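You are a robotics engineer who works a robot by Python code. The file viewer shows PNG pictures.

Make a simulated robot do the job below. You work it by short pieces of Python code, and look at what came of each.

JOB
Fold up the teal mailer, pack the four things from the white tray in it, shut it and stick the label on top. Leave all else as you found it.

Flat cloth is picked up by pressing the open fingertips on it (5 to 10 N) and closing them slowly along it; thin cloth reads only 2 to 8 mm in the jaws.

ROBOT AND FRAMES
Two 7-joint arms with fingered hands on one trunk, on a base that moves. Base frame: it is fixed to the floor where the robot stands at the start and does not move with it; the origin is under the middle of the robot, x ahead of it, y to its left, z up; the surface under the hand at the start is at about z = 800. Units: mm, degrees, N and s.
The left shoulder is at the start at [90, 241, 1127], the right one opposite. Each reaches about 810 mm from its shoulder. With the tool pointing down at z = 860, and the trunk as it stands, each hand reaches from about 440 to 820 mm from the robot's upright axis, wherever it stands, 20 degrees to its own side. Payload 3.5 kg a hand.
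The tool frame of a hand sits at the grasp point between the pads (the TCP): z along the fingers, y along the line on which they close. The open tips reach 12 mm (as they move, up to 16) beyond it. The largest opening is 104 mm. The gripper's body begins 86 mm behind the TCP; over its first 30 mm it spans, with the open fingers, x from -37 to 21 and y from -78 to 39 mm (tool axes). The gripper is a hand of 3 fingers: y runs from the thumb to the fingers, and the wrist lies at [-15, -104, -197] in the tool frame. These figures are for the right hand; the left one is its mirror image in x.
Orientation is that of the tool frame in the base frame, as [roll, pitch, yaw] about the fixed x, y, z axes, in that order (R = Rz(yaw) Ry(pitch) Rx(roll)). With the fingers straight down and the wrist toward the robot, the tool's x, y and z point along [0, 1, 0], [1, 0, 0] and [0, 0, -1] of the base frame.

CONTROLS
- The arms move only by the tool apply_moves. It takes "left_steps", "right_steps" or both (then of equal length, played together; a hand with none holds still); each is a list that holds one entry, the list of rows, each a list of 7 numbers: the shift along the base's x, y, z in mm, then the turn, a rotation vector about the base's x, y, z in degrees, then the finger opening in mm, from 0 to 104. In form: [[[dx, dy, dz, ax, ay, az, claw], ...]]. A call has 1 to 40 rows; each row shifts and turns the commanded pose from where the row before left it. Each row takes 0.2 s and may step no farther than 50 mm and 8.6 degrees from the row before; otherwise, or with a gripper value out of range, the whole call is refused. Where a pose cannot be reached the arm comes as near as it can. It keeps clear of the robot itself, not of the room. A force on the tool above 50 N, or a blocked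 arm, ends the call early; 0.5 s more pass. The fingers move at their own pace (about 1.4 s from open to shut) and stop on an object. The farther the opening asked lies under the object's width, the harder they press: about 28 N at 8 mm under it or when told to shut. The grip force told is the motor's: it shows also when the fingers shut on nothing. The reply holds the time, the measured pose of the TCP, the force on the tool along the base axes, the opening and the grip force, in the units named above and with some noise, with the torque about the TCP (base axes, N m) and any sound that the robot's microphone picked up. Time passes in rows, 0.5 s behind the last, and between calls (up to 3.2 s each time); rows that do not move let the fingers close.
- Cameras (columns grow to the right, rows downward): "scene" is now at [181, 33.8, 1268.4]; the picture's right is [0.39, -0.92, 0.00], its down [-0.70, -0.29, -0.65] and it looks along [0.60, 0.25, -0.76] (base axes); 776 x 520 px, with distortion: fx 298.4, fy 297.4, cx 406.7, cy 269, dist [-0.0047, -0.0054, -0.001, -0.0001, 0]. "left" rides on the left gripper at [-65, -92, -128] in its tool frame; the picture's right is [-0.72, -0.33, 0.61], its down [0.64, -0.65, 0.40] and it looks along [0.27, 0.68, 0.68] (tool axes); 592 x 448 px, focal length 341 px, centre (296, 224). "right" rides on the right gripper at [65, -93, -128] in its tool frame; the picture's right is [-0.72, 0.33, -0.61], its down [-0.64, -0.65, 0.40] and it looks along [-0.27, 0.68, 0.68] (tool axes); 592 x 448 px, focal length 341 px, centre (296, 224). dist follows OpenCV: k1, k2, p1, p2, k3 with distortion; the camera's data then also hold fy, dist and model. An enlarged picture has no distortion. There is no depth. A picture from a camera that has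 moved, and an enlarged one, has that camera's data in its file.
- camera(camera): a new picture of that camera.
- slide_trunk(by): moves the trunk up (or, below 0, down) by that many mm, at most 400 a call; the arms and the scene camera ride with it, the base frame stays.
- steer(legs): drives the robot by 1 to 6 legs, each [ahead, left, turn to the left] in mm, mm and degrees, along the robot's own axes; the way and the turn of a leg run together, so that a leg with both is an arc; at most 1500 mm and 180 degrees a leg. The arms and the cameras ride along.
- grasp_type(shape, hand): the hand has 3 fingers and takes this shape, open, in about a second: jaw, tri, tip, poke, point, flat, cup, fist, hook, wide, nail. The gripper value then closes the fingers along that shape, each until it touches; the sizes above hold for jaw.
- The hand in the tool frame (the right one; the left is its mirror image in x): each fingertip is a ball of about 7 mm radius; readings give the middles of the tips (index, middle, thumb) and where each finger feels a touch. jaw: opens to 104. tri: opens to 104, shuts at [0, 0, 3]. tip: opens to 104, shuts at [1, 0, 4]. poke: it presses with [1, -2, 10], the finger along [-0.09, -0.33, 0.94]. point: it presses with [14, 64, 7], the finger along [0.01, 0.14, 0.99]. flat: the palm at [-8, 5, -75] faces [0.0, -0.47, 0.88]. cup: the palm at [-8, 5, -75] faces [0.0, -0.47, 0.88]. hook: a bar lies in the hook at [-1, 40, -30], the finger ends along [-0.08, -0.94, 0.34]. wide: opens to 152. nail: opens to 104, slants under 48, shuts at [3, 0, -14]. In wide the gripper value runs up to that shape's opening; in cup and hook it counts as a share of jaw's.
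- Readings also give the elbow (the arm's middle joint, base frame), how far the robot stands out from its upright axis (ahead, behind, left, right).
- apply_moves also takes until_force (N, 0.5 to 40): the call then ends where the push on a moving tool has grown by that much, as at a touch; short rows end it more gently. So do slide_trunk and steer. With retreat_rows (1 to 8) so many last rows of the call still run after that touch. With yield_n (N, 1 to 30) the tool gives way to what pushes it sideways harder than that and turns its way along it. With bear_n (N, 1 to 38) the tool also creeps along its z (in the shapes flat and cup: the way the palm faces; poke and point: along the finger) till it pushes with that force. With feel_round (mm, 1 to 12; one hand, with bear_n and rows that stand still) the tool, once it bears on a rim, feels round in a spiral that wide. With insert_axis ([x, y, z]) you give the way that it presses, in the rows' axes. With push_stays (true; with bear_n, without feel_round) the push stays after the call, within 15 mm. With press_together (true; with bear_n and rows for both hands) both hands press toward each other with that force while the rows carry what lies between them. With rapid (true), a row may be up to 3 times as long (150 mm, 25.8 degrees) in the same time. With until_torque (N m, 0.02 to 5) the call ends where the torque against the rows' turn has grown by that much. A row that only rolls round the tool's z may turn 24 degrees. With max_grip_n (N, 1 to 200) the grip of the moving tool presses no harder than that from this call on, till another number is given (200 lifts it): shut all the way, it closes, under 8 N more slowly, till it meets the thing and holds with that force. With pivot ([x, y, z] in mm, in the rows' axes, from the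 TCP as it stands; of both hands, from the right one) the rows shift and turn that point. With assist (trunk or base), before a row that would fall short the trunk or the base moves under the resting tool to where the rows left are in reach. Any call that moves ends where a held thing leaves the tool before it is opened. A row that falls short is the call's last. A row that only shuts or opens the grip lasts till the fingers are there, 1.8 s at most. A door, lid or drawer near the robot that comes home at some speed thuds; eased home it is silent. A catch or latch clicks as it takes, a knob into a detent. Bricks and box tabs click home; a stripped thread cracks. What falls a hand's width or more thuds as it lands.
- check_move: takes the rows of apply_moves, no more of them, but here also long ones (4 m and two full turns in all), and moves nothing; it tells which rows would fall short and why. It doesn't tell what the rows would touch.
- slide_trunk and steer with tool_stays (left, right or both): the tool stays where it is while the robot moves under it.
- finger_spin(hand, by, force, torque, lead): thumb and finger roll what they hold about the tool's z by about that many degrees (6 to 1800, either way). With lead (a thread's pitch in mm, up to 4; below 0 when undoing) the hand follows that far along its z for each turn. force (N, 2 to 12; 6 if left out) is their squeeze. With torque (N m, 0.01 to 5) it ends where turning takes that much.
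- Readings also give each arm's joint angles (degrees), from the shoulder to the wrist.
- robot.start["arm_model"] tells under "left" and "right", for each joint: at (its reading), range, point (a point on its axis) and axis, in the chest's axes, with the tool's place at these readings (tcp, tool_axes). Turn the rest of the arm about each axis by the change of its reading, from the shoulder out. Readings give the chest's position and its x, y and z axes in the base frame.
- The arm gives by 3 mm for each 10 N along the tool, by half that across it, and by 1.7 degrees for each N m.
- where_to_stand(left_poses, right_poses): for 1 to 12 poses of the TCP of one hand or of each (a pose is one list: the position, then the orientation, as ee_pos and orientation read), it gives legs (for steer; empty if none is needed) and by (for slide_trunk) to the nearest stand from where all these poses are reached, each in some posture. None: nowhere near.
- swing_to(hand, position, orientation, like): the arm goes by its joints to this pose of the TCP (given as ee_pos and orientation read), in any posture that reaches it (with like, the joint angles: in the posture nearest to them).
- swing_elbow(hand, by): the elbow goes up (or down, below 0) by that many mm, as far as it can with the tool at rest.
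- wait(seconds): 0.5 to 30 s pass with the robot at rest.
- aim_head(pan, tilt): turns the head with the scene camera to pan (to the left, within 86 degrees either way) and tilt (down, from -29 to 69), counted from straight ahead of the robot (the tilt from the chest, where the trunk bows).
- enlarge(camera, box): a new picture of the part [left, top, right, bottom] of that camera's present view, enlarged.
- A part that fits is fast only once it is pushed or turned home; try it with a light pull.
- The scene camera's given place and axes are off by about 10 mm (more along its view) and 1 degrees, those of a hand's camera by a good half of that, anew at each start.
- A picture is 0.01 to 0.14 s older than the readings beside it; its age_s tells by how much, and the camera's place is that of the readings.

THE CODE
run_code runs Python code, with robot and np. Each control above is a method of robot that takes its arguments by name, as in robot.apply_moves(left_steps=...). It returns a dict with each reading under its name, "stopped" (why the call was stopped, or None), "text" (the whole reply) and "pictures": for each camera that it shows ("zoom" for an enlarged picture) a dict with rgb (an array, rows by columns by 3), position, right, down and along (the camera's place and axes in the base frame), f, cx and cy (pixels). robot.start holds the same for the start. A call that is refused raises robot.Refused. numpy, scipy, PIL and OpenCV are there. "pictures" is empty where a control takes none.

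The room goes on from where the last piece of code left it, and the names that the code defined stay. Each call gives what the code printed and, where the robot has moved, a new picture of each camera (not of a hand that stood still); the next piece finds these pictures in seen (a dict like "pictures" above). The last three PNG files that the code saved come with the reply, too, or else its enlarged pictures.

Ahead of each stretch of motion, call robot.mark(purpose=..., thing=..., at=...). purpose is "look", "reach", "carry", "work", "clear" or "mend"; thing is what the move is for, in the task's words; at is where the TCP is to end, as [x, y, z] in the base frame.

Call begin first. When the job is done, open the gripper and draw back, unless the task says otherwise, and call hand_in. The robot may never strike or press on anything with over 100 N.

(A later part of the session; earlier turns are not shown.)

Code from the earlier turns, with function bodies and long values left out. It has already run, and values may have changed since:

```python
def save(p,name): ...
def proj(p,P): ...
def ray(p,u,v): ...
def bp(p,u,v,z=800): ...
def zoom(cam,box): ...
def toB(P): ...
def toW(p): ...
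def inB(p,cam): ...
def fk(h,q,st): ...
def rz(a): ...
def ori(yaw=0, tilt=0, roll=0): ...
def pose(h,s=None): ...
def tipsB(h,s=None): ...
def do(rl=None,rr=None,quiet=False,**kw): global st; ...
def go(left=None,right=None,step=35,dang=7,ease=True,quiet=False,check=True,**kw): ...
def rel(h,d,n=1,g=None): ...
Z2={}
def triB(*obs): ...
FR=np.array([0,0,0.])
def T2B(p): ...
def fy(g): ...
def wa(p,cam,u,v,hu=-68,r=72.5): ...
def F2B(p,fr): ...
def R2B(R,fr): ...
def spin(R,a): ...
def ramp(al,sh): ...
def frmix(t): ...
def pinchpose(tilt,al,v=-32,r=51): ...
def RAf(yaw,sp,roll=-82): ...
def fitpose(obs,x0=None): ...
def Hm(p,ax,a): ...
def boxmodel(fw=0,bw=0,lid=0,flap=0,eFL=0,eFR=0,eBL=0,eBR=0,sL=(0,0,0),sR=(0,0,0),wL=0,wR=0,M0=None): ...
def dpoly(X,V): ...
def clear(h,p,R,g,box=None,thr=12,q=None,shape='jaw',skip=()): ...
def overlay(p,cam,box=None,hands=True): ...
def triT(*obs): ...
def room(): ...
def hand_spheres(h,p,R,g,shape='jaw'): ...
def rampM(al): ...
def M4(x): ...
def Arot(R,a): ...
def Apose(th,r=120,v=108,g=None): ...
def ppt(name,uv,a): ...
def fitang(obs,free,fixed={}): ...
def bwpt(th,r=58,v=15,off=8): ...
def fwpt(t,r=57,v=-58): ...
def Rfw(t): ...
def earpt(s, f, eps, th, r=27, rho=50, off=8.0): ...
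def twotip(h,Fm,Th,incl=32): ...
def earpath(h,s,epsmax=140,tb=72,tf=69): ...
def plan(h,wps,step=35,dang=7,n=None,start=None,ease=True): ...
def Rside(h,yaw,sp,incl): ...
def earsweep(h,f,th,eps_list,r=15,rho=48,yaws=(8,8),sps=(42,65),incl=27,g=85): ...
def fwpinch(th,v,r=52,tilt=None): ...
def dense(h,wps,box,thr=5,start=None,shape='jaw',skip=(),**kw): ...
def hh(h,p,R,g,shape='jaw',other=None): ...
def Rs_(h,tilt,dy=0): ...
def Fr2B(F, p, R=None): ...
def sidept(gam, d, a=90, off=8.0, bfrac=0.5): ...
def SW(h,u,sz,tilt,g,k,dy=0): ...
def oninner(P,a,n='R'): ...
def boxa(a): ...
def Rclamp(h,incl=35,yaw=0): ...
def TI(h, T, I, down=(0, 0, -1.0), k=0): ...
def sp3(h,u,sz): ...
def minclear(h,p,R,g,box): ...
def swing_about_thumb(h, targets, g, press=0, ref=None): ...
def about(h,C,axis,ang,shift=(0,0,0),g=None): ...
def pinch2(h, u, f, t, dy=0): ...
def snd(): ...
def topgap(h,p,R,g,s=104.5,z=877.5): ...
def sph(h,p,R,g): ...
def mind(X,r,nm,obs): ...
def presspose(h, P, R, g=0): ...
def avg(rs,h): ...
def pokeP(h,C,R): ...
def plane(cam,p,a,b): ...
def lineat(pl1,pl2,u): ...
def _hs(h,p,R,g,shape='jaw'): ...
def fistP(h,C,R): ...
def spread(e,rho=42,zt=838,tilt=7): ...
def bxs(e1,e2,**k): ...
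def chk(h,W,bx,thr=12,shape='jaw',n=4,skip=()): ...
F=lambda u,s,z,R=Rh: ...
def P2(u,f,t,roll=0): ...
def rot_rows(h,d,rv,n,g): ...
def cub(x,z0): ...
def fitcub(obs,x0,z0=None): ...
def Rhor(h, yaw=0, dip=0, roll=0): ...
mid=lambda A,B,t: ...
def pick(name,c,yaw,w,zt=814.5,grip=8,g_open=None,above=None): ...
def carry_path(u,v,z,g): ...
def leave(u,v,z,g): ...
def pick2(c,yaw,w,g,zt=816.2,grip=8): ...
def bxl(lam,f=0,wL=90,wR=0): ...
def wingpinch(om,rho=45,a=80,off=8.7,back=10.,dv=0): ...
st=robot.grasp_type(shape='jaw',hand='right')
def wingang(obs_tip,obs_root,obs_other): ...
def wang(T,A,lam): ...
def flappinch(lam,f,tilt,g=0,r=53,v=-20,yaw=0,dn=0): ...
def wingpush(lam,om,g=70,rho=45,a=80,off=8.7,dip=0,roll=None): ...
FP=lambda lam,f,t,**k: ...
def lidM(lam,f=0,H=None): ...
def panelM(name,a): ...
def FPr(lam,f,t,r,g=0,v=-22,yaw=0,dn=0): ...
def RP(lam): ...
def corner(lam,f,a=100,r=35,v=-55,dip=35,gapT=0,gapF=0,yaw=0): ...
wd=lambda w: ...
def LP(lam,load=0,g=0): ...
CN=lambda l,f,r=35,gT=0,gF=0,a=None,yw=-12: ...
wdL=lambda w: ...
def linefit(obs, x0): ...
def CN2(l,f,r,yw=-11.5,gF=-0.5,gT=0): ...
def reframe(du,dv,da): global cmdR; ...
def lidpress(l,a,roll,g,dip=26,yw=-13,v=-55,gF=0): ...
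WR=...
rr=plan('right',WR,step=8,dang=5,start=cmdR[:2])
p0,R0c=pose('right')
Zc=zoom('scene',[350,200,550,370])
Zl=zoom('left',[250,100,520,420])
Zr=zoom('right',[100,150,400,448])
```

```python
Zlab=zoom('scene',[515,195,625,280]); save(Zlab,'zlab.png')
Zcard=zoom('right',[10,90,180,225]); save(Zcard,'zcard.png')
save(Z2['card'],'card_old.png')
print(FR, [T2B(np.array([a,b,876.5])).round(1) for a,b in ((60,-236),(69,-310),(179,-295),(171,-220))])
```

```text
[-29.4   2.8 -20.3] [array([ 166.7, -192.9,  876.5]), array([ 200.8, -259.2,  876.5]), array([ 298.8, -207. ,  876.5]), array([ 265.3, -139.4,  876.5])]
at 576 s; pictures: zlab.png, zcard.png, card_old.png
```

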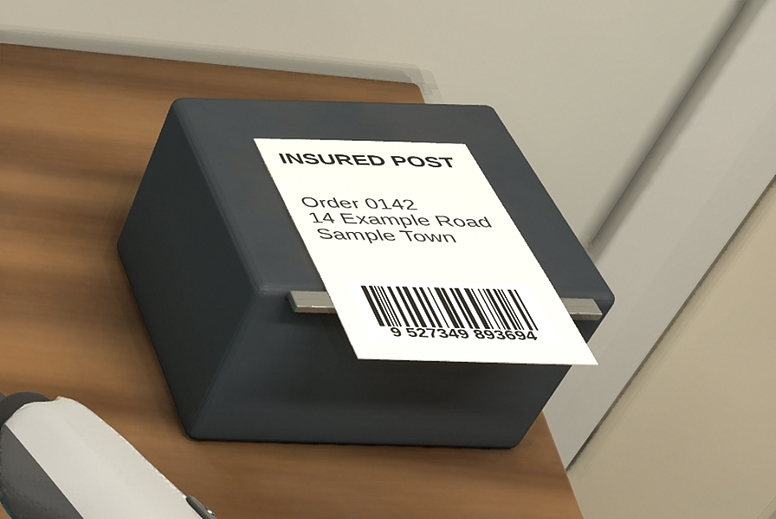

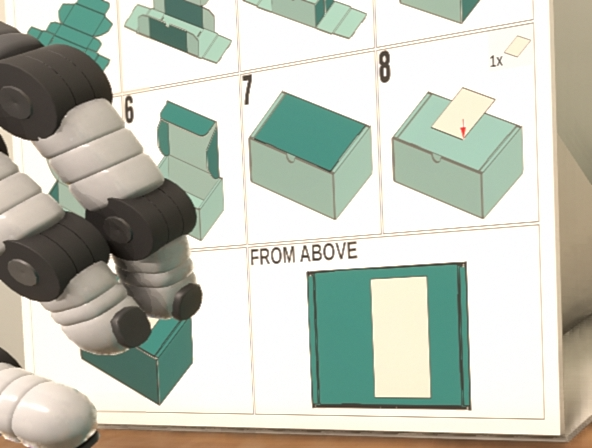

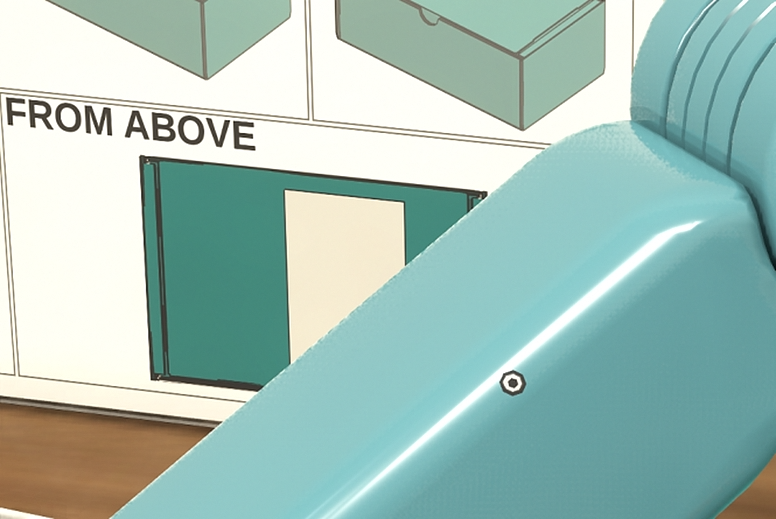

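```python
q=inB(Zlab,'scene')
LC=np.array([bp(q,x,y,877.5) for x,y in ((357,358),(598,364),(466,143),(254,139))]); print(LC.round(1))
print('sides',[round(float(np.linalg.norm(LC[i]-LC[(i+1)%4])),1) for i in range(4)])
print('bar',[bp(q,x,y,876).round(1) for x,y in ((288,292),(295,308),(601,314),(594,299))])
E=(LC[0]+LC[1])/2; dL=(LC[2]+LC[3])/2-E; dL/=np.linalg.norm(dL); yawL=np.degrees(np.arctan2(dL[1],dL[0])); print(E,yawL)
BX=bxl(0,85,90,90)
RLab=ori(yawL,63)
pre=np.array([E[0],E[1],879])-48*dL
p0,R0c=pose('right')
WR=[(p0+[10,-25,28],mid(R0c,RLab,0.08),38),(np.array([30,-175,945.]),mid(R0c,RLab,0.5),32),(pre-25*dL+[0,0,20],mid(R0c,RLab,0.93),27),(pre,RLab,26)]
SH=toB(fk('right',np.array(st['right_joint angles']),st)[2])[1]
print(SH,[wd(w) for w in WR]); print(dense('right',WR,BX,thr=25))
rr=plan('right',WR,step=35,dang=7); print(len(rr),robot.check_move(right_steps=[rr])['text'][:300])
```

```text
[[ 164.1 -191.9  877.5]
 [ 200.1 -259.2  877.5]
 [ 302.  -206.8  877.5]
 [ 265.4 -139.6  877.5]]
sides [76.3, 114.7, 76.5, 114.0]
bar [array([ 187.6, -166.8,  876. ]), array([ 180.6, -170.3,  876. ]), array([ 228.6, -258.4,  876. ]), array([ 235.5, -255.7,  876. ])]
[ 182.1 -225.6  877.5] 27.26560526918094
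[-338.7 -389.4 1128.1] [(269, [-113.0, -289.0, 1022.0]), (265, [-107.0, -340.0, 1009.0]), (348, [-70.0, -382.0, 907.0]), (383, [-52.0, -364.0, 876.0])]
{}
14 every row is in reach
right fingertips at the last pose, as now bent (base frame): [[579.0, -51.0, 903.0], [577.0, -68.0, 903.0], [553.0, -54.0, 854.0]]
at 576 s; pictures: scene
```

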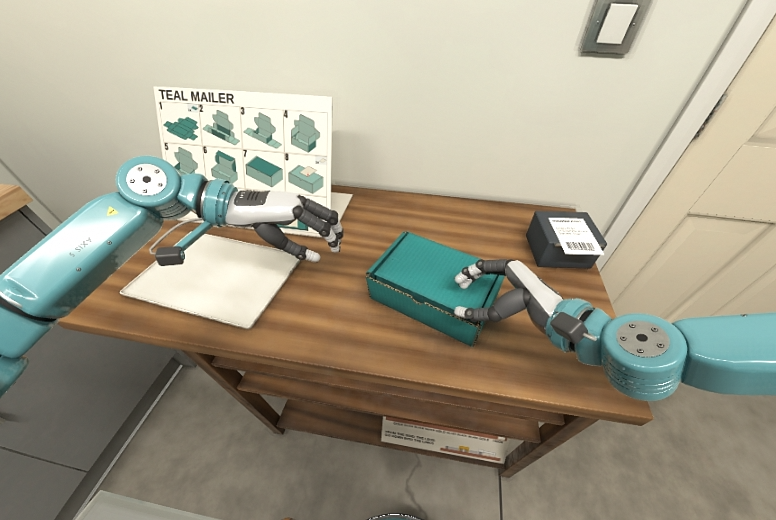

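```python
robot.mark(purpose='reach',thing='the label',at=toW(pre).round().tolist())
do(None,rr); snd(); print(st['right_elbow'],st['right_joint angles'])
Zlab2=zoom('scene',[500,195,640,300]); save(Zlab2,'zlab.png')
Zr=zoom('right',[150,150,450,400]); save(Zr,'zr.png')
```

```text
right tcp [ 138.5 -248.   879.2] z [0.79, 0.41, -0.45] y [0.4, 0.21, 0.89] F [-0.8 -0.  -0.3] w 25.3 g 0.1 tips [[147.7, -235.8, 894.8], [154.7, -252.3, 895.3], [132.9, -250.6, 859.9]]
  > right joints allow a turn about the tool's z of: [200.0, -100.0]
SOUND: []
[190.7, -193.7, 1065.7] [84.6, 60.3, -122.7, 109.3, 120.0, 71.8, -42.1]
at 579 s; pictures: scene, right, zlab.png, zr.png
```

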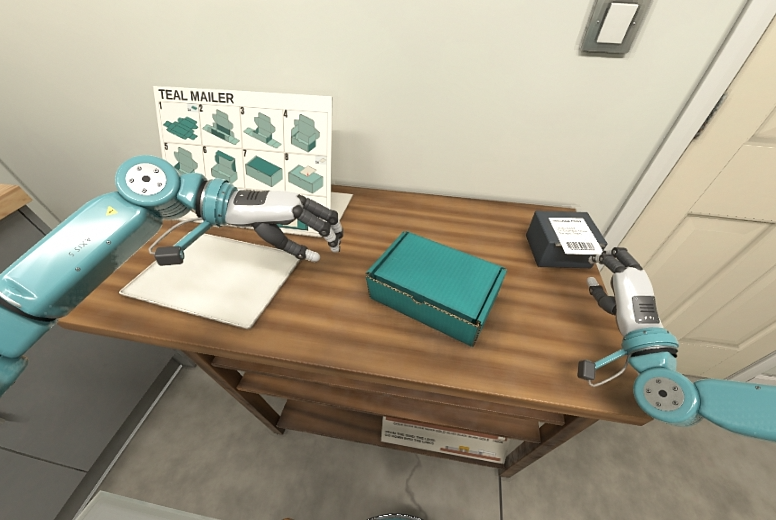

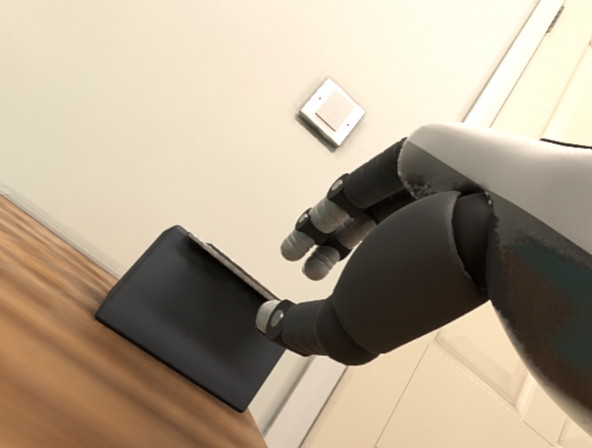

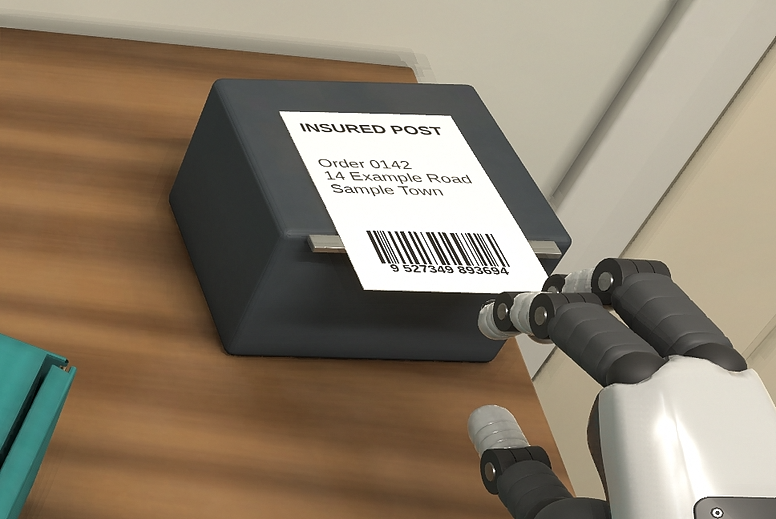

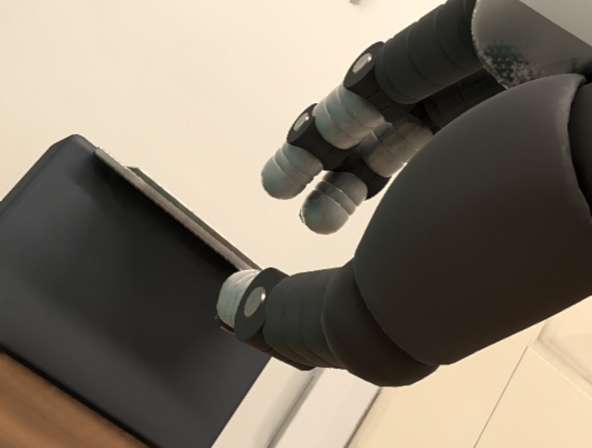

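```python
Zr2=zoom('right',[175,215,295,310]); save(Zr2,'zr.png')
print(triB(('right',Zr,135,168),('scene',Zlab2,363,290)))
print(triB(('right',Zr,97,149),('scene',Zlab2,312,248)))
print(proj(inB(Zr2,'right'),LC).round())
q=inB(Zlab2,'scene'); print(proj(q,tipsB('right')).round())
```

```text
(array([ 166.5, -192.3,  874.9]), [0.3, 0.3])
(array([ 183.2, -170.3,  874.3]), [0.1, 0.1])
[[189. 113.]
 [623. 466.]
 [383. 361.]
 [ 81. 122.]]
[[499. 323.]
 [550. 326.]
 [493. 427.]]
at 579 s; pictures: zr.png
```

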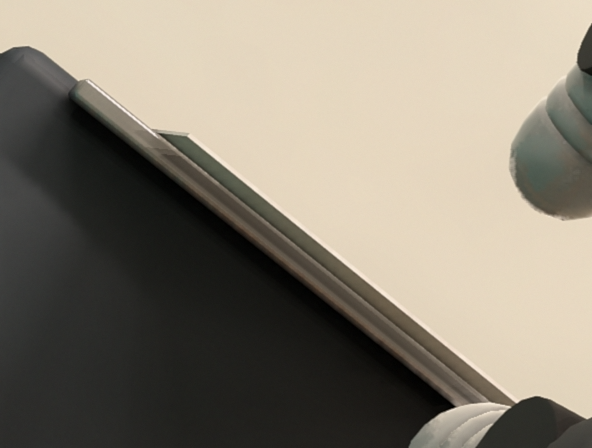

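```python
E=np.array([184.2,-226.0,875.2]); G_=E+12*dL+[0,0,0.2]
print(clear('right',G_,RLab,0,BX,thr=10))
rr=plan('right',[(G_-20*dL+[0,0,1],RLab,24),(G_,RLab,20)],step=14); t=robot.check_move(right_steps=[rr])['text']; assert 'would fall short' not in t
robot.mark(purpose='reach',thing='the label',at=toW(G_).round().tolist())
do(None,rr+[[0,0,0,0,0,0,0.]]+[[0,0,0,0,0,0,0.]]*2,max_grip_n=6); snd()
Zlab2=zoom('scene',[500,195,640,300]); save(Zlab2,'zlab.png')
Zr=zoom('right',[110,130,410,380]); save(Zr,'zr.png')
```

```text
{'prTop:idx0': 5, 'prTop:mid0': 4, 'prF:idx0': 5, 'prF:mid0': 4, 'label:idx0': -5, 'label:mid0': -5, 'label:thumb0': 1}
right tcp [ 196.9 -220.7  877.3] z [0.79, 0.41, -0.45] y [0.4, 0.21, 0.89] F [1.5 0.2 3. ] w 0.5 g 6.2 tips [[199.8, -212.2, 881.7], [208.5, -226.8, 881.5], [196.7, -220.6, 869.4]]
  > left_mean force: [-0.22, 0.1, 0.18]
  > right_mean force: [0.41, 0.04, 2.25]
  > right_touch: [[6.2, 2.2, 6.4], [-12.6, 2.2, 5.8], [-0.1, -3.0, -5.6]]
  > right joints allow a turn about the tool's z of: [320.0, -280.0]
SOUND: []
at 582 s; pictures: scene, right, zlab.png, zr.png
```

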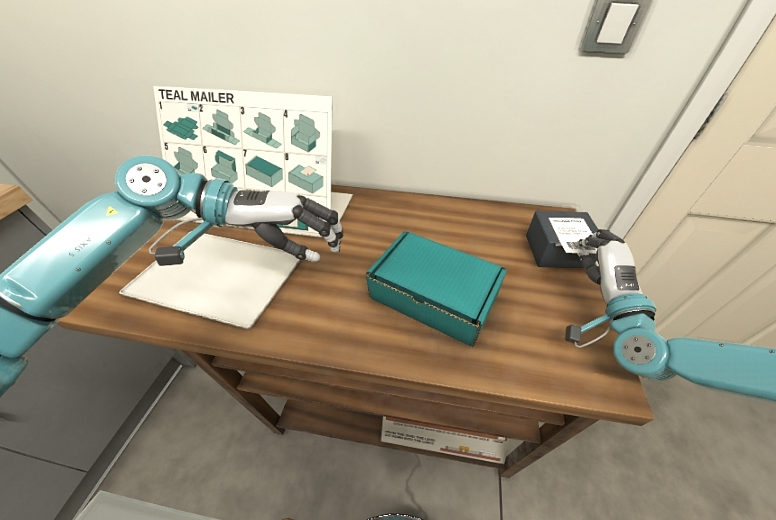

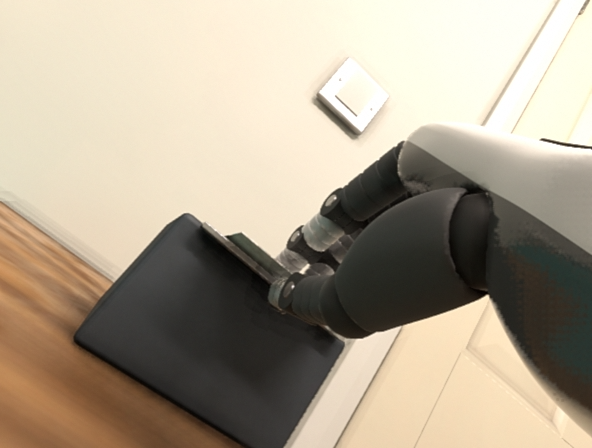

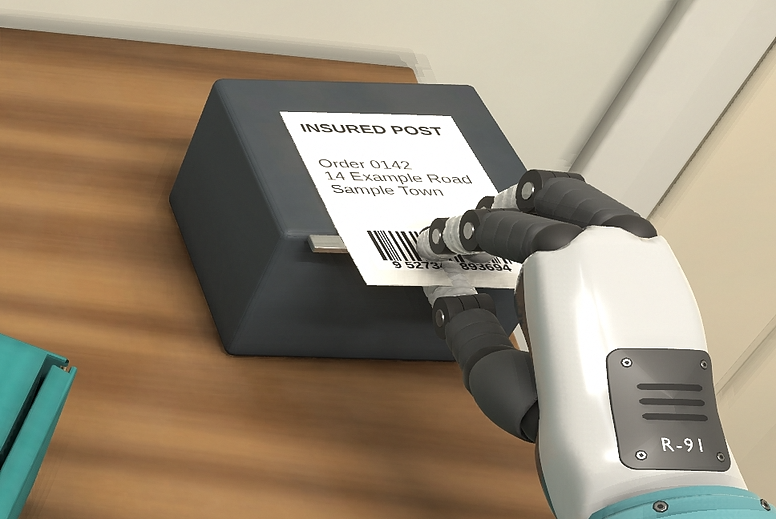

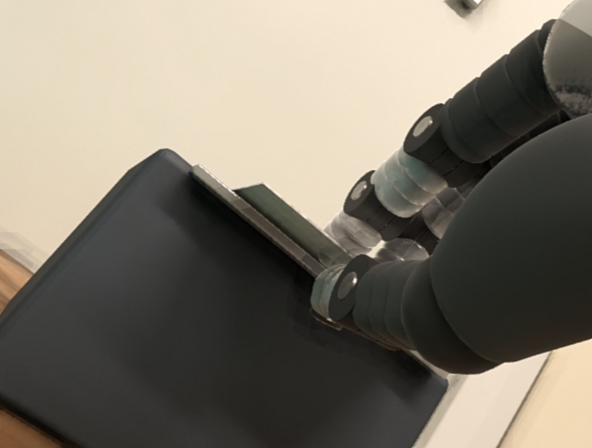

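```python
p0,R0c=pose('right')
W=[(p0+[0,0,10]-0.5*dL,RLab,0),(p0+[0,0,26]-1*dL,RLab,0)]
robot.mark(purpose='carry',thing='the label',at=toW(W[-1][0]).round().tolist())
go(right=W,step=5,until_force=6); snd()
Zlab2=zoom('scene',[500,185,640,290]); save(Zlab2,'zlab.png')
Zr=zoom('right',[110,130,410,380]); save(Zr,'zr.png')
```

```text
right tcp [ 193.7 -221.5  903.4] z [0.79, 0.41, -0.46] y [0.41, 0.21, 0.89] F [-0.1  0.  -0.2] w 0.5 g 5.6 tips [[196.1, -213.3, 905.5], [203.0, -228.9, 907.7], [192.2, -221.7, 897.3]]
  > right_touch: [[5.5, 0.3, 4.3], [-11.5, 1.0, 2.4], [0.0, 0.1, 2.9]]
  > right joints allow a turn about the tool's z of: [320.0, -290.0]
SOUND: []
at 584 s; pictures: scene, right, zlab.png, zr.png
```

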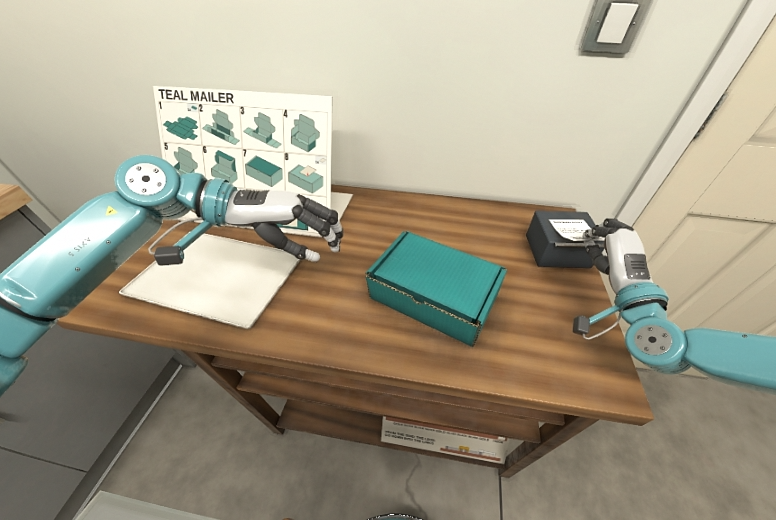

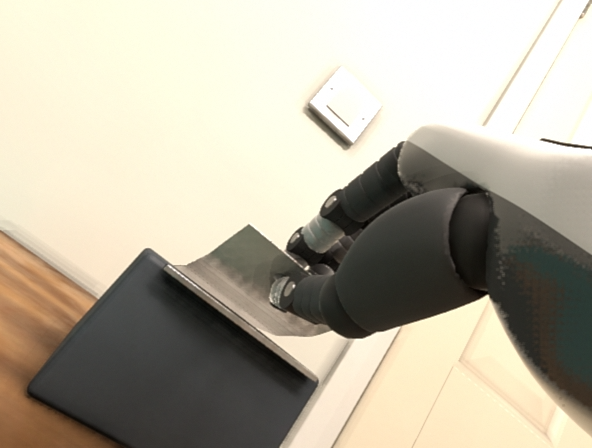

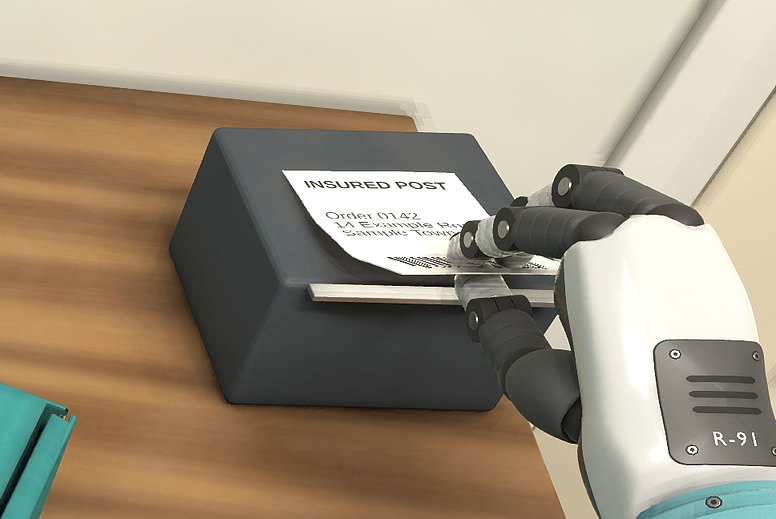

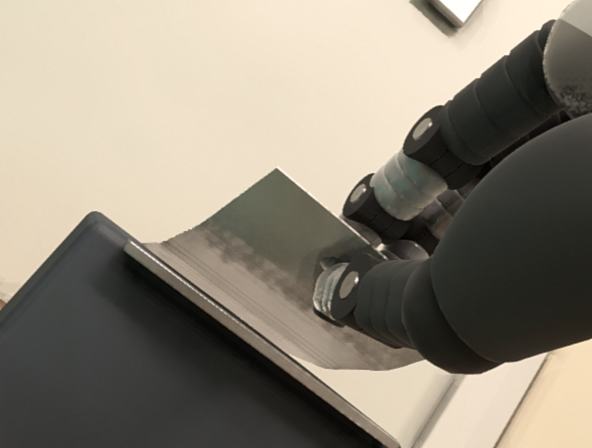

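```python
p0,R0c=pose('right')
W=[(p0+[0,0,25]+4*dL,RLab,0),(p0+[0,0,58]+8*dL,RLab,0)]
robot.mark(purpose='carry',thing='the label',at=toW(W[-1][0]).round().tolist())
go(right=W,step=8,until_force=5); snd()
Zlab2=zoom('scene',[510,165,650,270]); save(Zlab2,'zlab.png')
```

```text
right tcp [ 200.8 -217.8  961.1] z [0.79, 0.41, -0.46] y [0.41, 0.21, 0.89] F [0.  0.4 0.5] w 0.5 g 6.0 tips [[203.2, -209.6, 963.2], [210.1, -225.2, 965.4], [199.4, -217.9, 955.0]]
  > right_touch: [[5.5, 0.0, 4.3], [-11.6, 0.8, 2.9], [-0.2, 0.1, 3.1]]
  > right joints allow a turn about the tool's z of: [330.0, -290.0]
SOUND: []
at 587 s; pictures: scene, right, zlab.png
```

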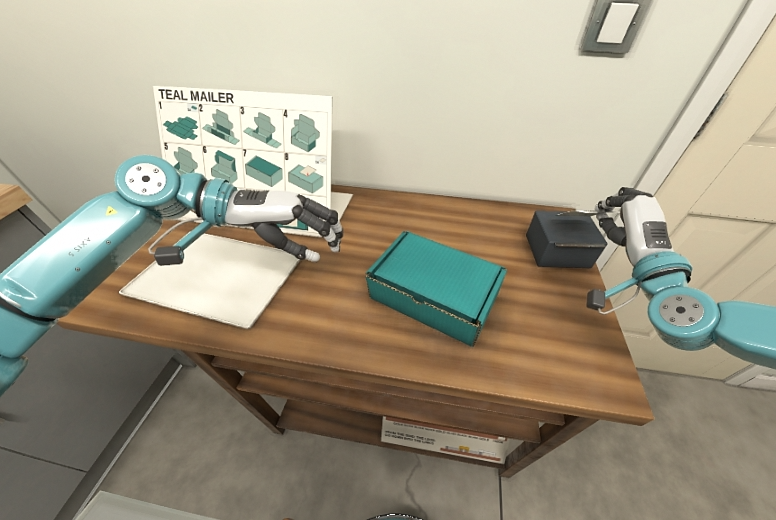

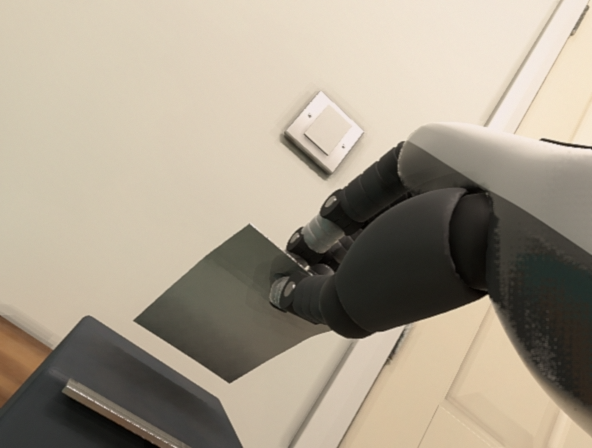

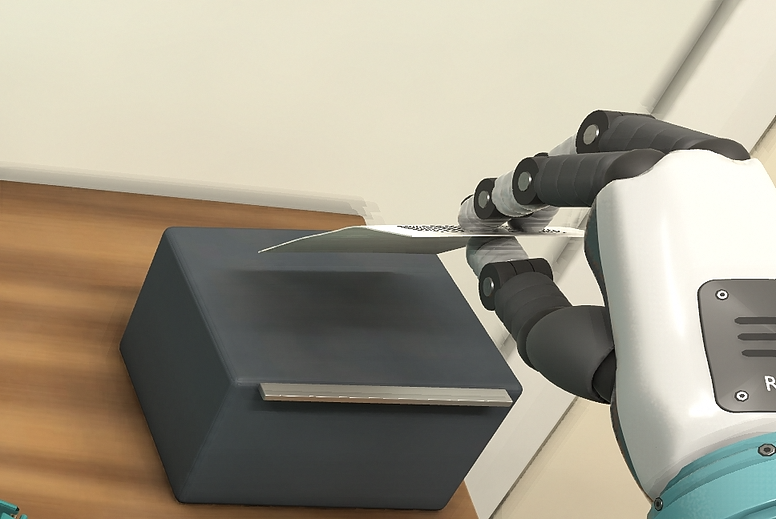

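```python
Zr=zoom('right',[110,190,370,400]); save(Zr,'zr.png')
Zs=zoom('scene',[545,195,635,235]); save(Zs,'zs.png')
Zc=zoom('scene',[355,220,520,355]); save(Zc,'zc.png')
```

```text
at 587 s; pictures: zr.png, zs.png, zc.png
```

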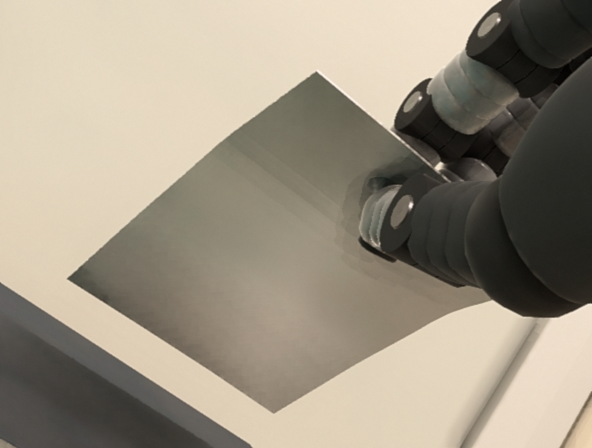

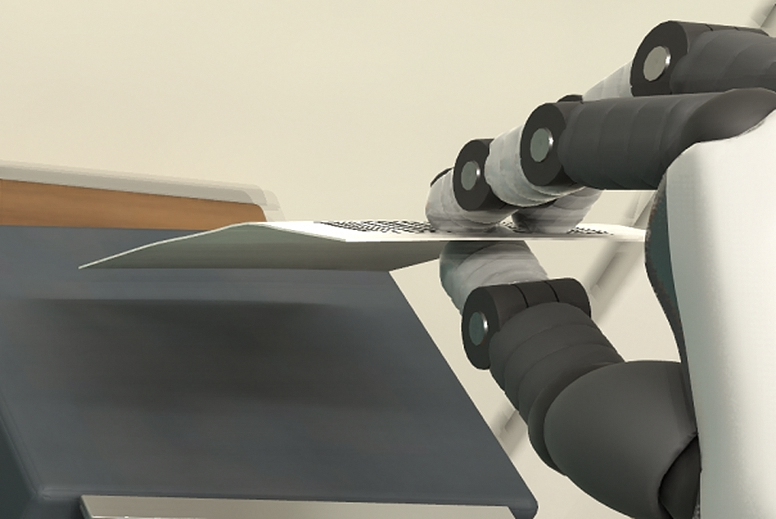

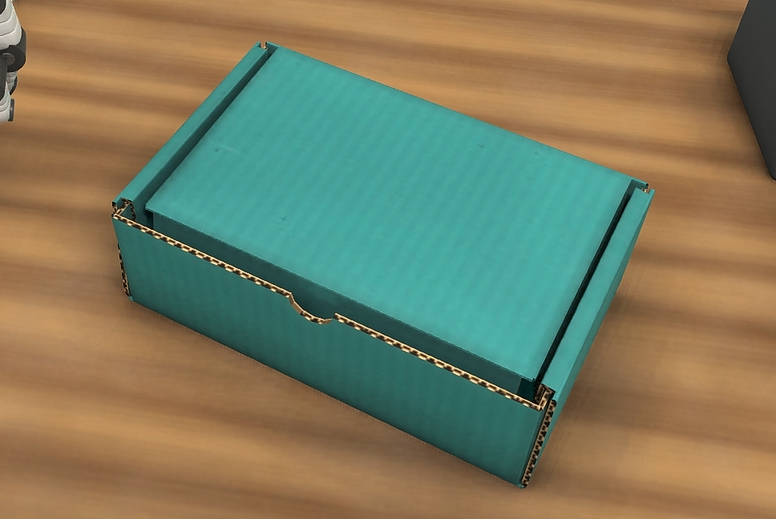

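```python
pR,RR=pose('right')
FLc=triB(('right',Zr,68,279),('scene',Zs,79,268)); NLc=triB(('right',Zr,317,71),('scene',Zs,346,241)); KLc=triB(('right',Zr,228,135),('scene',Zs,247,225))
print(FLc,NLc,KLc)
q=inB(Zr,'right'); o,d=ray(q,274,412)
# far right corner: on its ray, 76.3 from far left and about level with it
ts=np.linspace(150,300,1501); Pp=o+ts[:,None]*d/np.linalg.norm(d); e=np.abs(np.linalg.norm(Pp-FLc[0],axis=1)-76.3); 
idx=[i for i in range(1,len(e)-1) if e[i]<e[i-1] and e[i]<=e[i+1]]; print([Pp[i].round(1) for i in idx],e[idx])
for X in (FLc[0],NLc[0],KLc[0],*[Pp[i] for i in idx]): print('tool',(RR.T@(X-pR)).round(1),'level',(rz(-yawL)@(X-pR)).round(1))
q=inB(Zc,'scene')
print('lid',[bp(q,x,y,z).round(1) for x,y,z in ((146,208,874),(536,379,874),(634,183,879),(275,46,879))])
print('wall tops',[bp(q,x,y,876).round(1) for x,y in ((113,214),(541,407))],'bottom',[bp(q,x,y,803).round(1) for x,y in ((130,299),(523,486))])
```

```text
(array([ 248.1, -148. ,  895.9]), [0.3, 0.3]) (array([ 172.1, -189.1,  967.1]), [0.1, 0.1]) (array([ 198.9, -173.7,  948.9]), [0.2, 0.2])
[array([ 219.1, -217.8,  906.6]), array([ 288. , -213. ,  895.9])] [0. 0.]
tool [ 40.1 -24.4  95.7] level [ 74.   40.3 -65.2]
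tool [ 38.6  -0.3 -13.6] level [-12.3  38.6   6. ]
tool [39.9 -2.5 22.2] level [ 18.6  40.  -12.2]
tool [ -8.5 -41.1  39.3] level [ 16.3  -8.4 -54.5]
tool [-36.  -21.7 100.6] level [ 79.7 -35.8 -65.2]
lid [array([-63. ,  98.1, 874. ]), array([-61.7, -94.6, 874. ]), array([ 63.2, -96.5, 879. ]), array([ 65.2, 100.7, 879. ])]
wall tops [array([-75.2, 108.1, 876. ]), array([ -74.9, -101.3,  876. ])] bottom [array([-68.6, 109.9, 803. ]), array([ -67.9, -104.4,  803. ])]
at 587 s; pictures: none, as the robot has not moved
```

```python
RPl=ori(-1,63); pR,RR=pose('right'); pL,RL_=pose('left')
hov=np.array([-18.5,-11.5,953.])
WR=[(pR+np.array([-40,22,8]),mid(RR,RPl,0.12),0),(np.array([55,-85,972.]),mid(RR,RPl,0.65),0),(np.array([-12,-16,964.]),RPl,0),(hov,RPl,0)]
RLp=ori(-90,4)
WL=[(np.array([-40,150,962.]),mid(RL_,RLp,0.5),28),(np.array([55,125,945.]),RLp,28)]
print(dense('right',WR,BX,thr=25),dense('left',WL,BX,thr=25))
low=(np.array([-37,-11.5,898.]),RPl,0); print('low',clear('right',*low,BX,thr=25))
prs=(np.array([41,-10,887.]),RLp,28); print(hh('left',*prs,other=low), hh('left',*WL[-1],other=WR[-1]))
rr=plan('right',WR,step=25,dang=5); rl=plan('left',WL,n=len(rr))
print(len(rr),robot.check_move(left_steps=[rl],right_steps=[rr])['text'][:300])
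rr2=plan('right',WR+[low,(low[0]+[-45,0,5],RPl,16)],step=30,dang=6,ease=False); rl2=plan('left',WL+[prs,(prs[0]+[-80,0,0],RLp,28)],n=len(rr2),ease=False)
print(robot.check_move(right_steps=[rr2])['text'][:200]); print(robot.check_move(left_steps=[rl2])['text'][:200])
```

```text
{} {}
low {'front:thumb1': 1, 'lid:idx0': 22, 'lid:mid0': 22, 'lid:thumb1': 2, 'flap:thumb1': 2}
(52, 'idx2', 'mid1') (99, 'idx2', 'idx1')
15 left hand would fall short: row 14, 15 (row 14: the arm is stretched; short by 13.0 mm and 2.0 degrees; the last pose is in reach with the trunk moved by -100.0 mm; with assist the robot looks for a place from which the rows are in reach)
left fingertips at the last pose, as now bent (base frame): [
every row is in reach
right fingertips at the last pose, as now bent (base frame): [[510.0, 264.0, 905.0], [500.0, 250.0, 906.0], [501.0, 263.0, 896.0]]
left hand would fall short: row 6, 7 (row 6: the arm is stretched; short by 8.0 mm and 1.0 degrees; another posture of the arm reaches the last pose; with assist the robot looks for a place from which
at 587 s; pictures: scene
```

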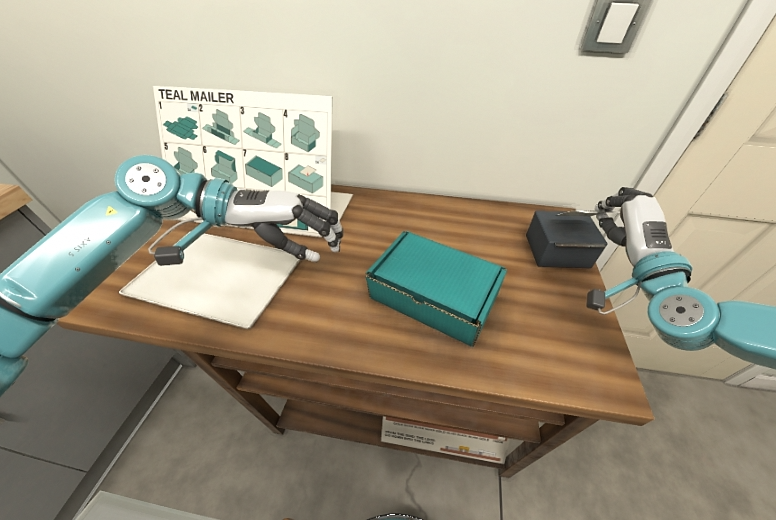

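```python
RLp=ori(-80,3)
WL=[(np.array([-55,138,958.]),mid(RL_,RLp,0.5),28),(np.array([28,112,942.]),RLp,28)]
prs=(np.array([41,-10,887.]),RLp,28); low=(np.array([-36.5,-11.5,900.]),ori(-1,61),0)
print('low',clear('right',*low,BX,thr=12),hh('left',*prs,other=low), hh('left',*WL[-1],other=WR[-1]))
rl2=plan('left',WL+[(prs[0]+[0,0,25],RLp,28),prs,(prs[0]+[-80,0,0],RLp,28)],step=30,ease=False); t2=robot.check_move(left_steps=[rl2])['text']; print(t2[:120]); assert 'would fall short' not in t2
rr=plan('right',WR,step=25,dang=5); rl=plan('left',WL,n=len(rr))
t=robot.check_move(left_steps=[rl],right_steps=[rr])['text']; print(t[:120]); assert 'would fall short' not in t
robot.mark(purpose='carry',thing='the label',at=toW(hov).round().tolist())
do(rl,rr); snd(); cmdR=WR[-1]
Zc=zoom('scene',[355,200,520,335]); save(Zc,'zc.png')
```

```text
low {'front:thumb1': 4, 'lid:thumb1': 4, 'flap:thumb1': 4} (55, 'thumb1', 'idx0') (76, 'idx2', 'idx1')
every row is in reach
left fingertips at the last pose, as now bent (base frame): [[525.0, 225.0, 884.0], [541.0, 219.0,
every row is in reach
left fingertips at the last pose, as now bent (base frame): [[646.0, 293.0, 939.0], [663.0, 286.0,
left tcp [ 28.4 112.5 942. ] z [0.0, -0.05, -1.0] y [0.18, -0.98, 0.05] F [ 0.4  0.  -0.4] w 27.3 g 0.1 tips [[27.1, 91.2, 938.9], [42.9, 94.0, 939.7], [25.0, 133.8, 937.5]]
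right tcp [-18.  -12.7 952.4] z [0.89, -0.01, -0.45] y [0.45, -0.01, 0.89] F [ 0.7 -0.  -0.3] w 0.0 g 5.9 tips [[-12.8, -7.4, 955.0], [-12.0, -23.9, 955.5], [-18.4, -12.4, 945.1]]
  > right_touch: [[4.7, 0.0, 3.0], [-12.9, 0.9, 3.1], [-0.1, -0.3, 3.7]]
  > left joints allow a turn about the tool's z of: [10.0, -50.0]
  > right joints allow a turn about the tool's z of: [30.0, -70.0]
SOUND: []
at 590 s; pictures: scene, right, left, zc.png
```

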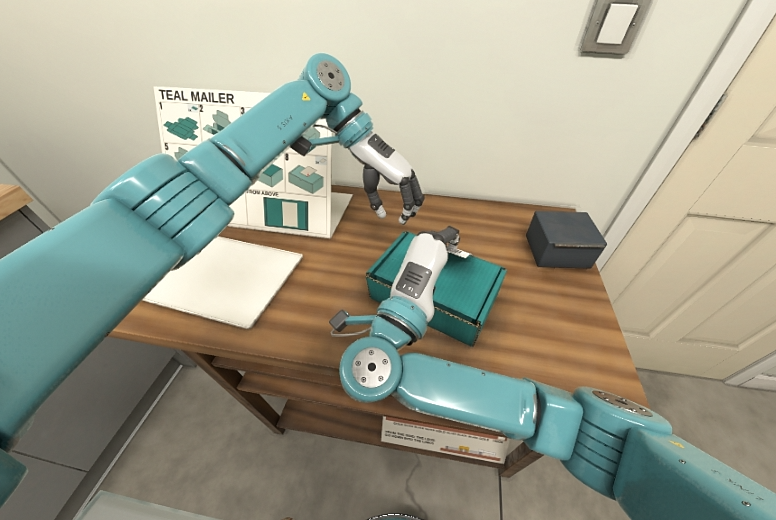

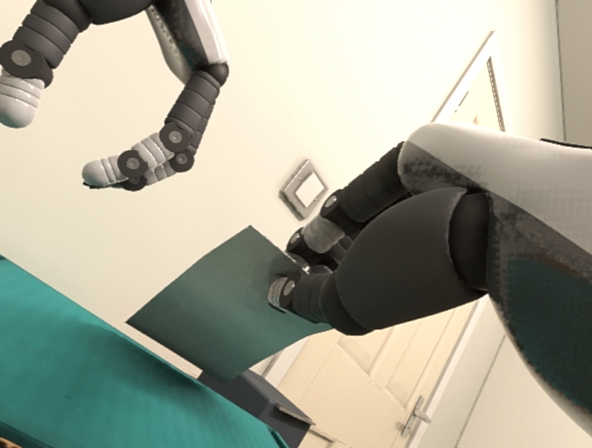

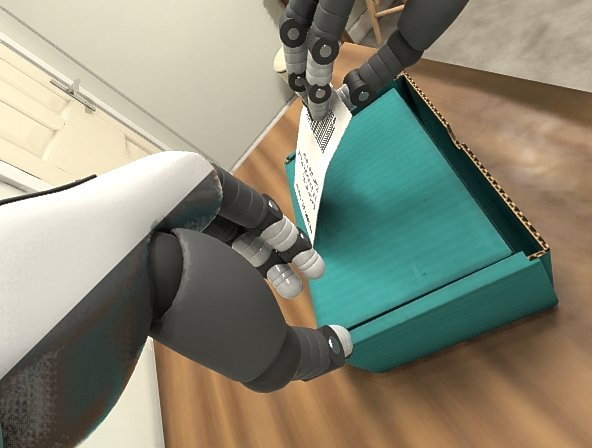

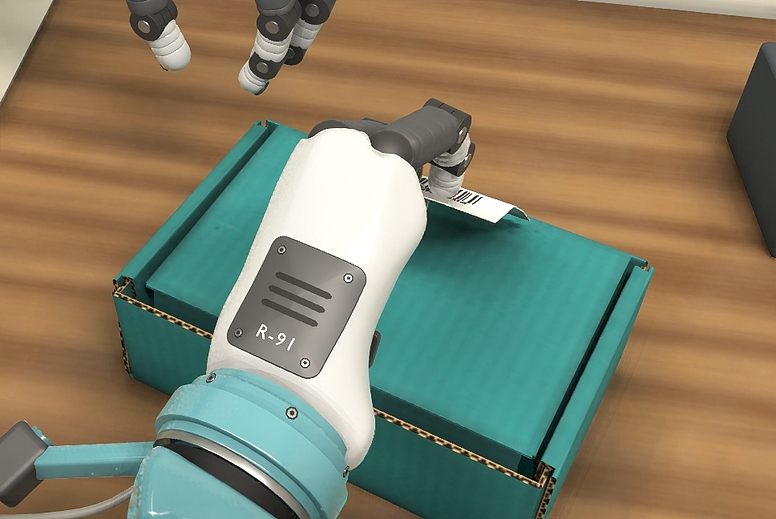

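```python
Zl=zoom('left',[260,60,480,280]); save(Zl,'zl.png'); Zr=zoom('right',[90,200,370,420]); save(Zr,'zr.png'); Zs=zoom('scene',[435,235,515,290]); save(Zs,'zs.png')
```

```text
at 590 s; pictures: zl.png, zr.png, zs.png
```

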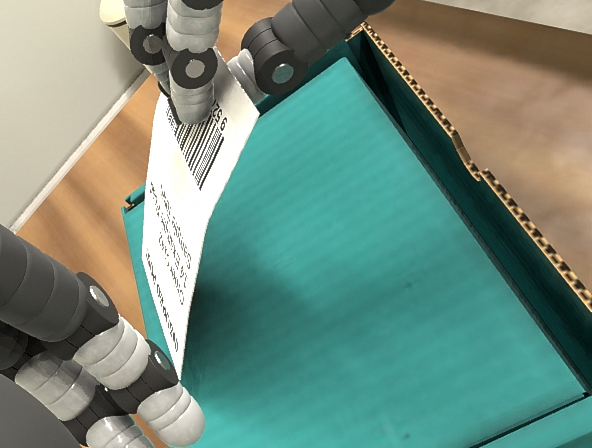

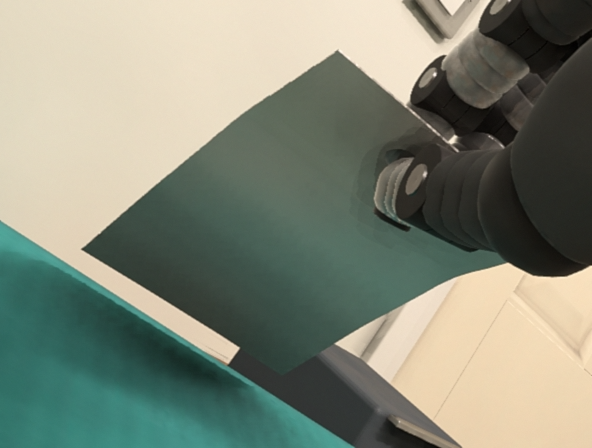

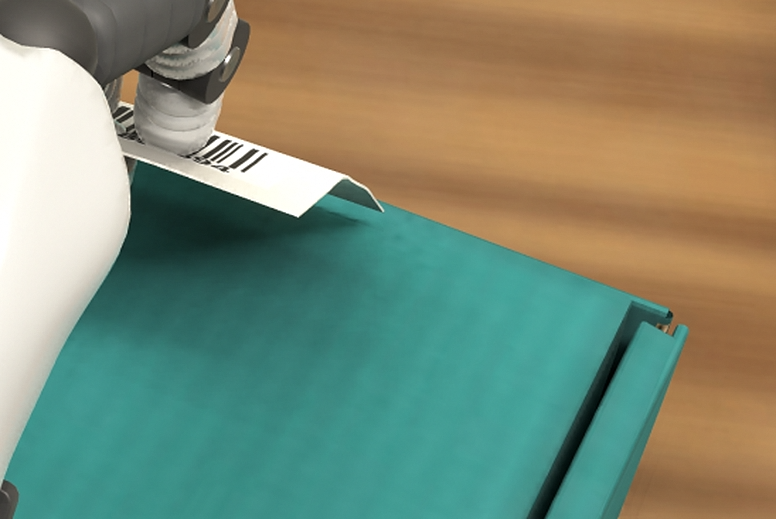

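```python
print('far L',triB(('left',Zl,180,381),('right',Zr,82,249)))
print('far R',triB(('left',Zl,141,255),('right',Zr,283,375),('scene',Zs,384,211)))
print('near L',triB(('left',Zl,260,113),('right',Zr,338,51)))
print('near R',bp(inB(Zs,'scene'),298,216,959))
print('hinge R end',triB(('left',Zl,124,209),('scene',Zs,670,314)))
print('lid front R',triB(('left',Zl,346,58),('scene',Zc,536,457)),'lid front L',triB(('left',Zl,587,394),('scene',Zc,146,287)))
q=inB(Zs,'scene'); print('back edge',[bp(q,x,y,878).round(1) for x,y in ((400,207),(630,298))])
```

```text
far L (array([ 54.7,  30.2, 884.7]), [0.0, 0.0])
far R (array([ 57.9, -45.3, 885.8]), [1.0, 0.5, 0.6])
near L (array([-30.7,  25.8, 957.6]), [0.4, 0.4])
near R [-27.9 -48.8 959. ]
hinge R end (array([  69.5, -101.9,  874.8]), [0.2, 0.2])
lid front R (array([-59.7, -94.3, 870.1]), [0.5, 0.5]) lid front L (array([-59.9,  99.6, 870.2]), [1.2, 1.2])
back edge [array([ 68.1, -45.9, 878. ]), array([ 66.7, -94. , 878. ])]
at 590 s; pictures: none, as the robot has not moved
```

```python
p0,R0c=pose('right'); off=cmdR[0]-p0; print(off)
Rq=lambda t:ori(-3.4,t)
WR=[(np.array([-14.2,-12.5,944.5])+off*0.5,Rq(63),0),(np.array([-27,-12.5,925])+off*0.5,Rq(63),0),(np.array([-32.3,-12.5,910])+off*0.5,Rq(62),0),(np.array([-34.4,-12.5,899.5])+off*0.5,Rq(61),0)]
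rr=plan('right',WR,step=7,dang=2,start=cmdR[:2]); t=robot.check_move(right_steps=[rr])['text']; print(len(rr),t[:80]); assert 'would fall short' not in t
robot.mark(purpose='carry',thing='the label',at=toW(WR[-1][0]).round().tolist())
do(None,rr,until_force=5); snd(); cmdR=WR[-1]
Zl=zoom('left',[260,60,480,280]); save(Zl,'zl.png'); Zs=zoom('scene',[415,230,515,300]); save(Zs,'zs.png')
```

```text
[-0.5  1.2  0.6]
11 every row is in reach
right fingertips at the last pose, as now bent (base frame
right tcp [-35.2 -13.6 900.3] z [0.87, -0.06, -0.48] y [0.48, -0.03, 0.88] F [-0.1 -0.6  0. ] w 0.0 g 5.6 tips [[-29.7, -8.5, 902.7], [-29.5, -25.0, 903.2], [-35.9, -13.2, 893.0]]
  > right_touch: [[5.1, -0.1, 3.1], [-12.6, 0.9, 2.1], [0.3, 0.2, 2.6]]
  > right joints allow a turn about the tool's z of: [30.0, -80.0]
SOUND: []
at 593 s; pictures: scene, right, zl.png, zs.png
```

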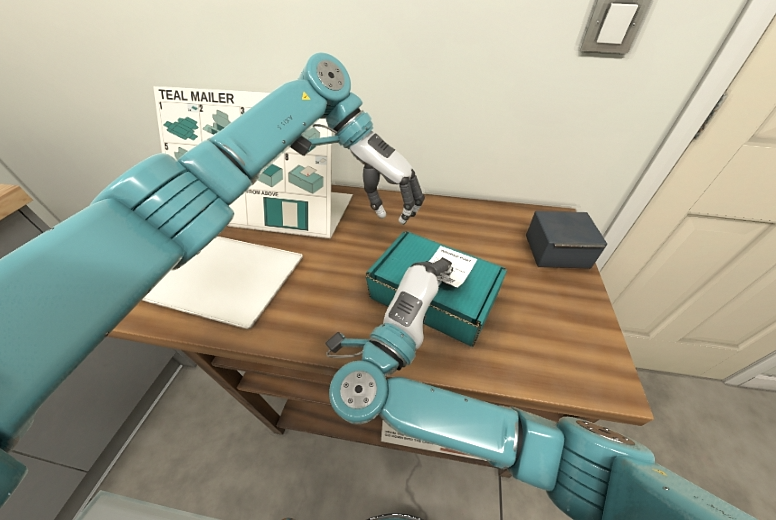

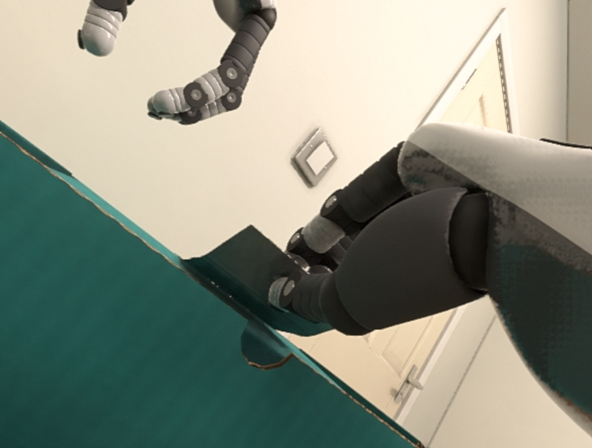

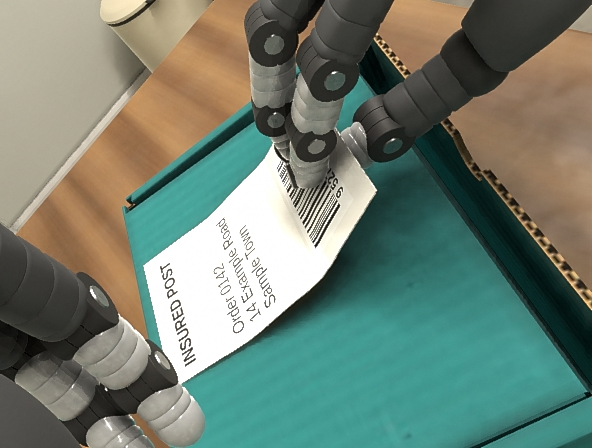

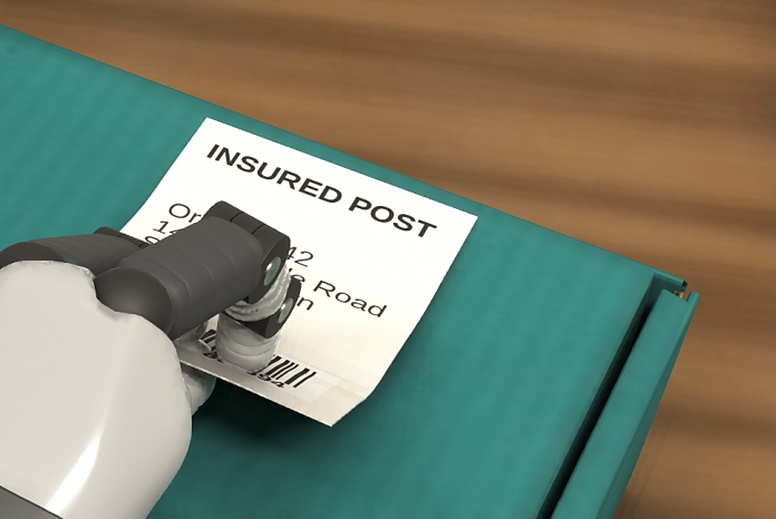

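```python
q=inB(Zs,'scene'); print('far L',bp(q,207,118,878).round(1),'far R',bp(q,478,216,878).round(1),'back edge',bp(q,210,103,878).round(1),bp(q,480,204,878).round(1))
print(triB(('left',Zl,144,266),('scene',Zs,478,216)))
q=inB(Zl,'left'); print(bp(q,183,383,876).round(1),bp(q,144,266,876).round(1))
```

```text
far L [ 61.8  25.9 878. ] far R [ 63.1 -49.5 878. ] back edge [ 67.6  27.7 878. ] [ 67.5 -48.5 878. ]
(array([ 63.6, -49.5, 877.7]), [0.1, 0.1])
[ 59.   23.9 876. ] [ 64.8 -51.8 876. ]
at 593 s; pictures: none, as the robot has not moved
```

```python
RLp=ori(-82,2); P1=np.array([43,-12,891.])
WL=[(np.array([38,40,928.]),RLp,28),(P1+[0,2,12],RLp,28),(P1,RLp,28)]
print([hh('left',*w) for w in WL], dense('left',WL,BX,thr=6))
robot.mark(purpose='reach',thing='the label',at=toW(P1).round().tolist())
go(left=WL,step=25,quiet=True)
robot.mark(purpose='work',thing='the label',at=toW(P1+[0,0,-5]).round().tolist())
do(rel('left',[0,0,0],n=5),None,bear_n=7,push_stays=True); snd()
Zs=zoom('scene',[405,215,515,305]); save(Zs,'zs.png')
```

```text
[(57, 'idx0', 'idx1'), (55, 'idx1', 'mid1'), (56, 'thumb1', 'idx0')] {}
left tcp [ 41.4 -11.2 888.3] z [0.01, -0.03, -1.0] y [0.14, -0.99, 0.03] F [0.  0.7 6.8] w 27.5 g 0.1 tips [[39.3, -32.4, 884.8], [55.3, -30.2, 885.7], [38.9, 10.3, 884.2]]
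  > left_mean force: [0.32, 0.8, 4.52]
  > left_still pressing with: 7
  > left_touch: [-, -, [-4.2, -24.9, 12.1]]
  > right_mean force: [0.23, -0.17, 0.16]
  > right_touch: [[5.3, -0.3, 3.4], [-12.1, -0.3, 2.8], [0.6, -1.1, 3.5]]
  > left joints allow a turn about the tool's z of: [10.0, -40.0]
SOUND: []
at 596 s; pictures: scene, left, zs.png
```

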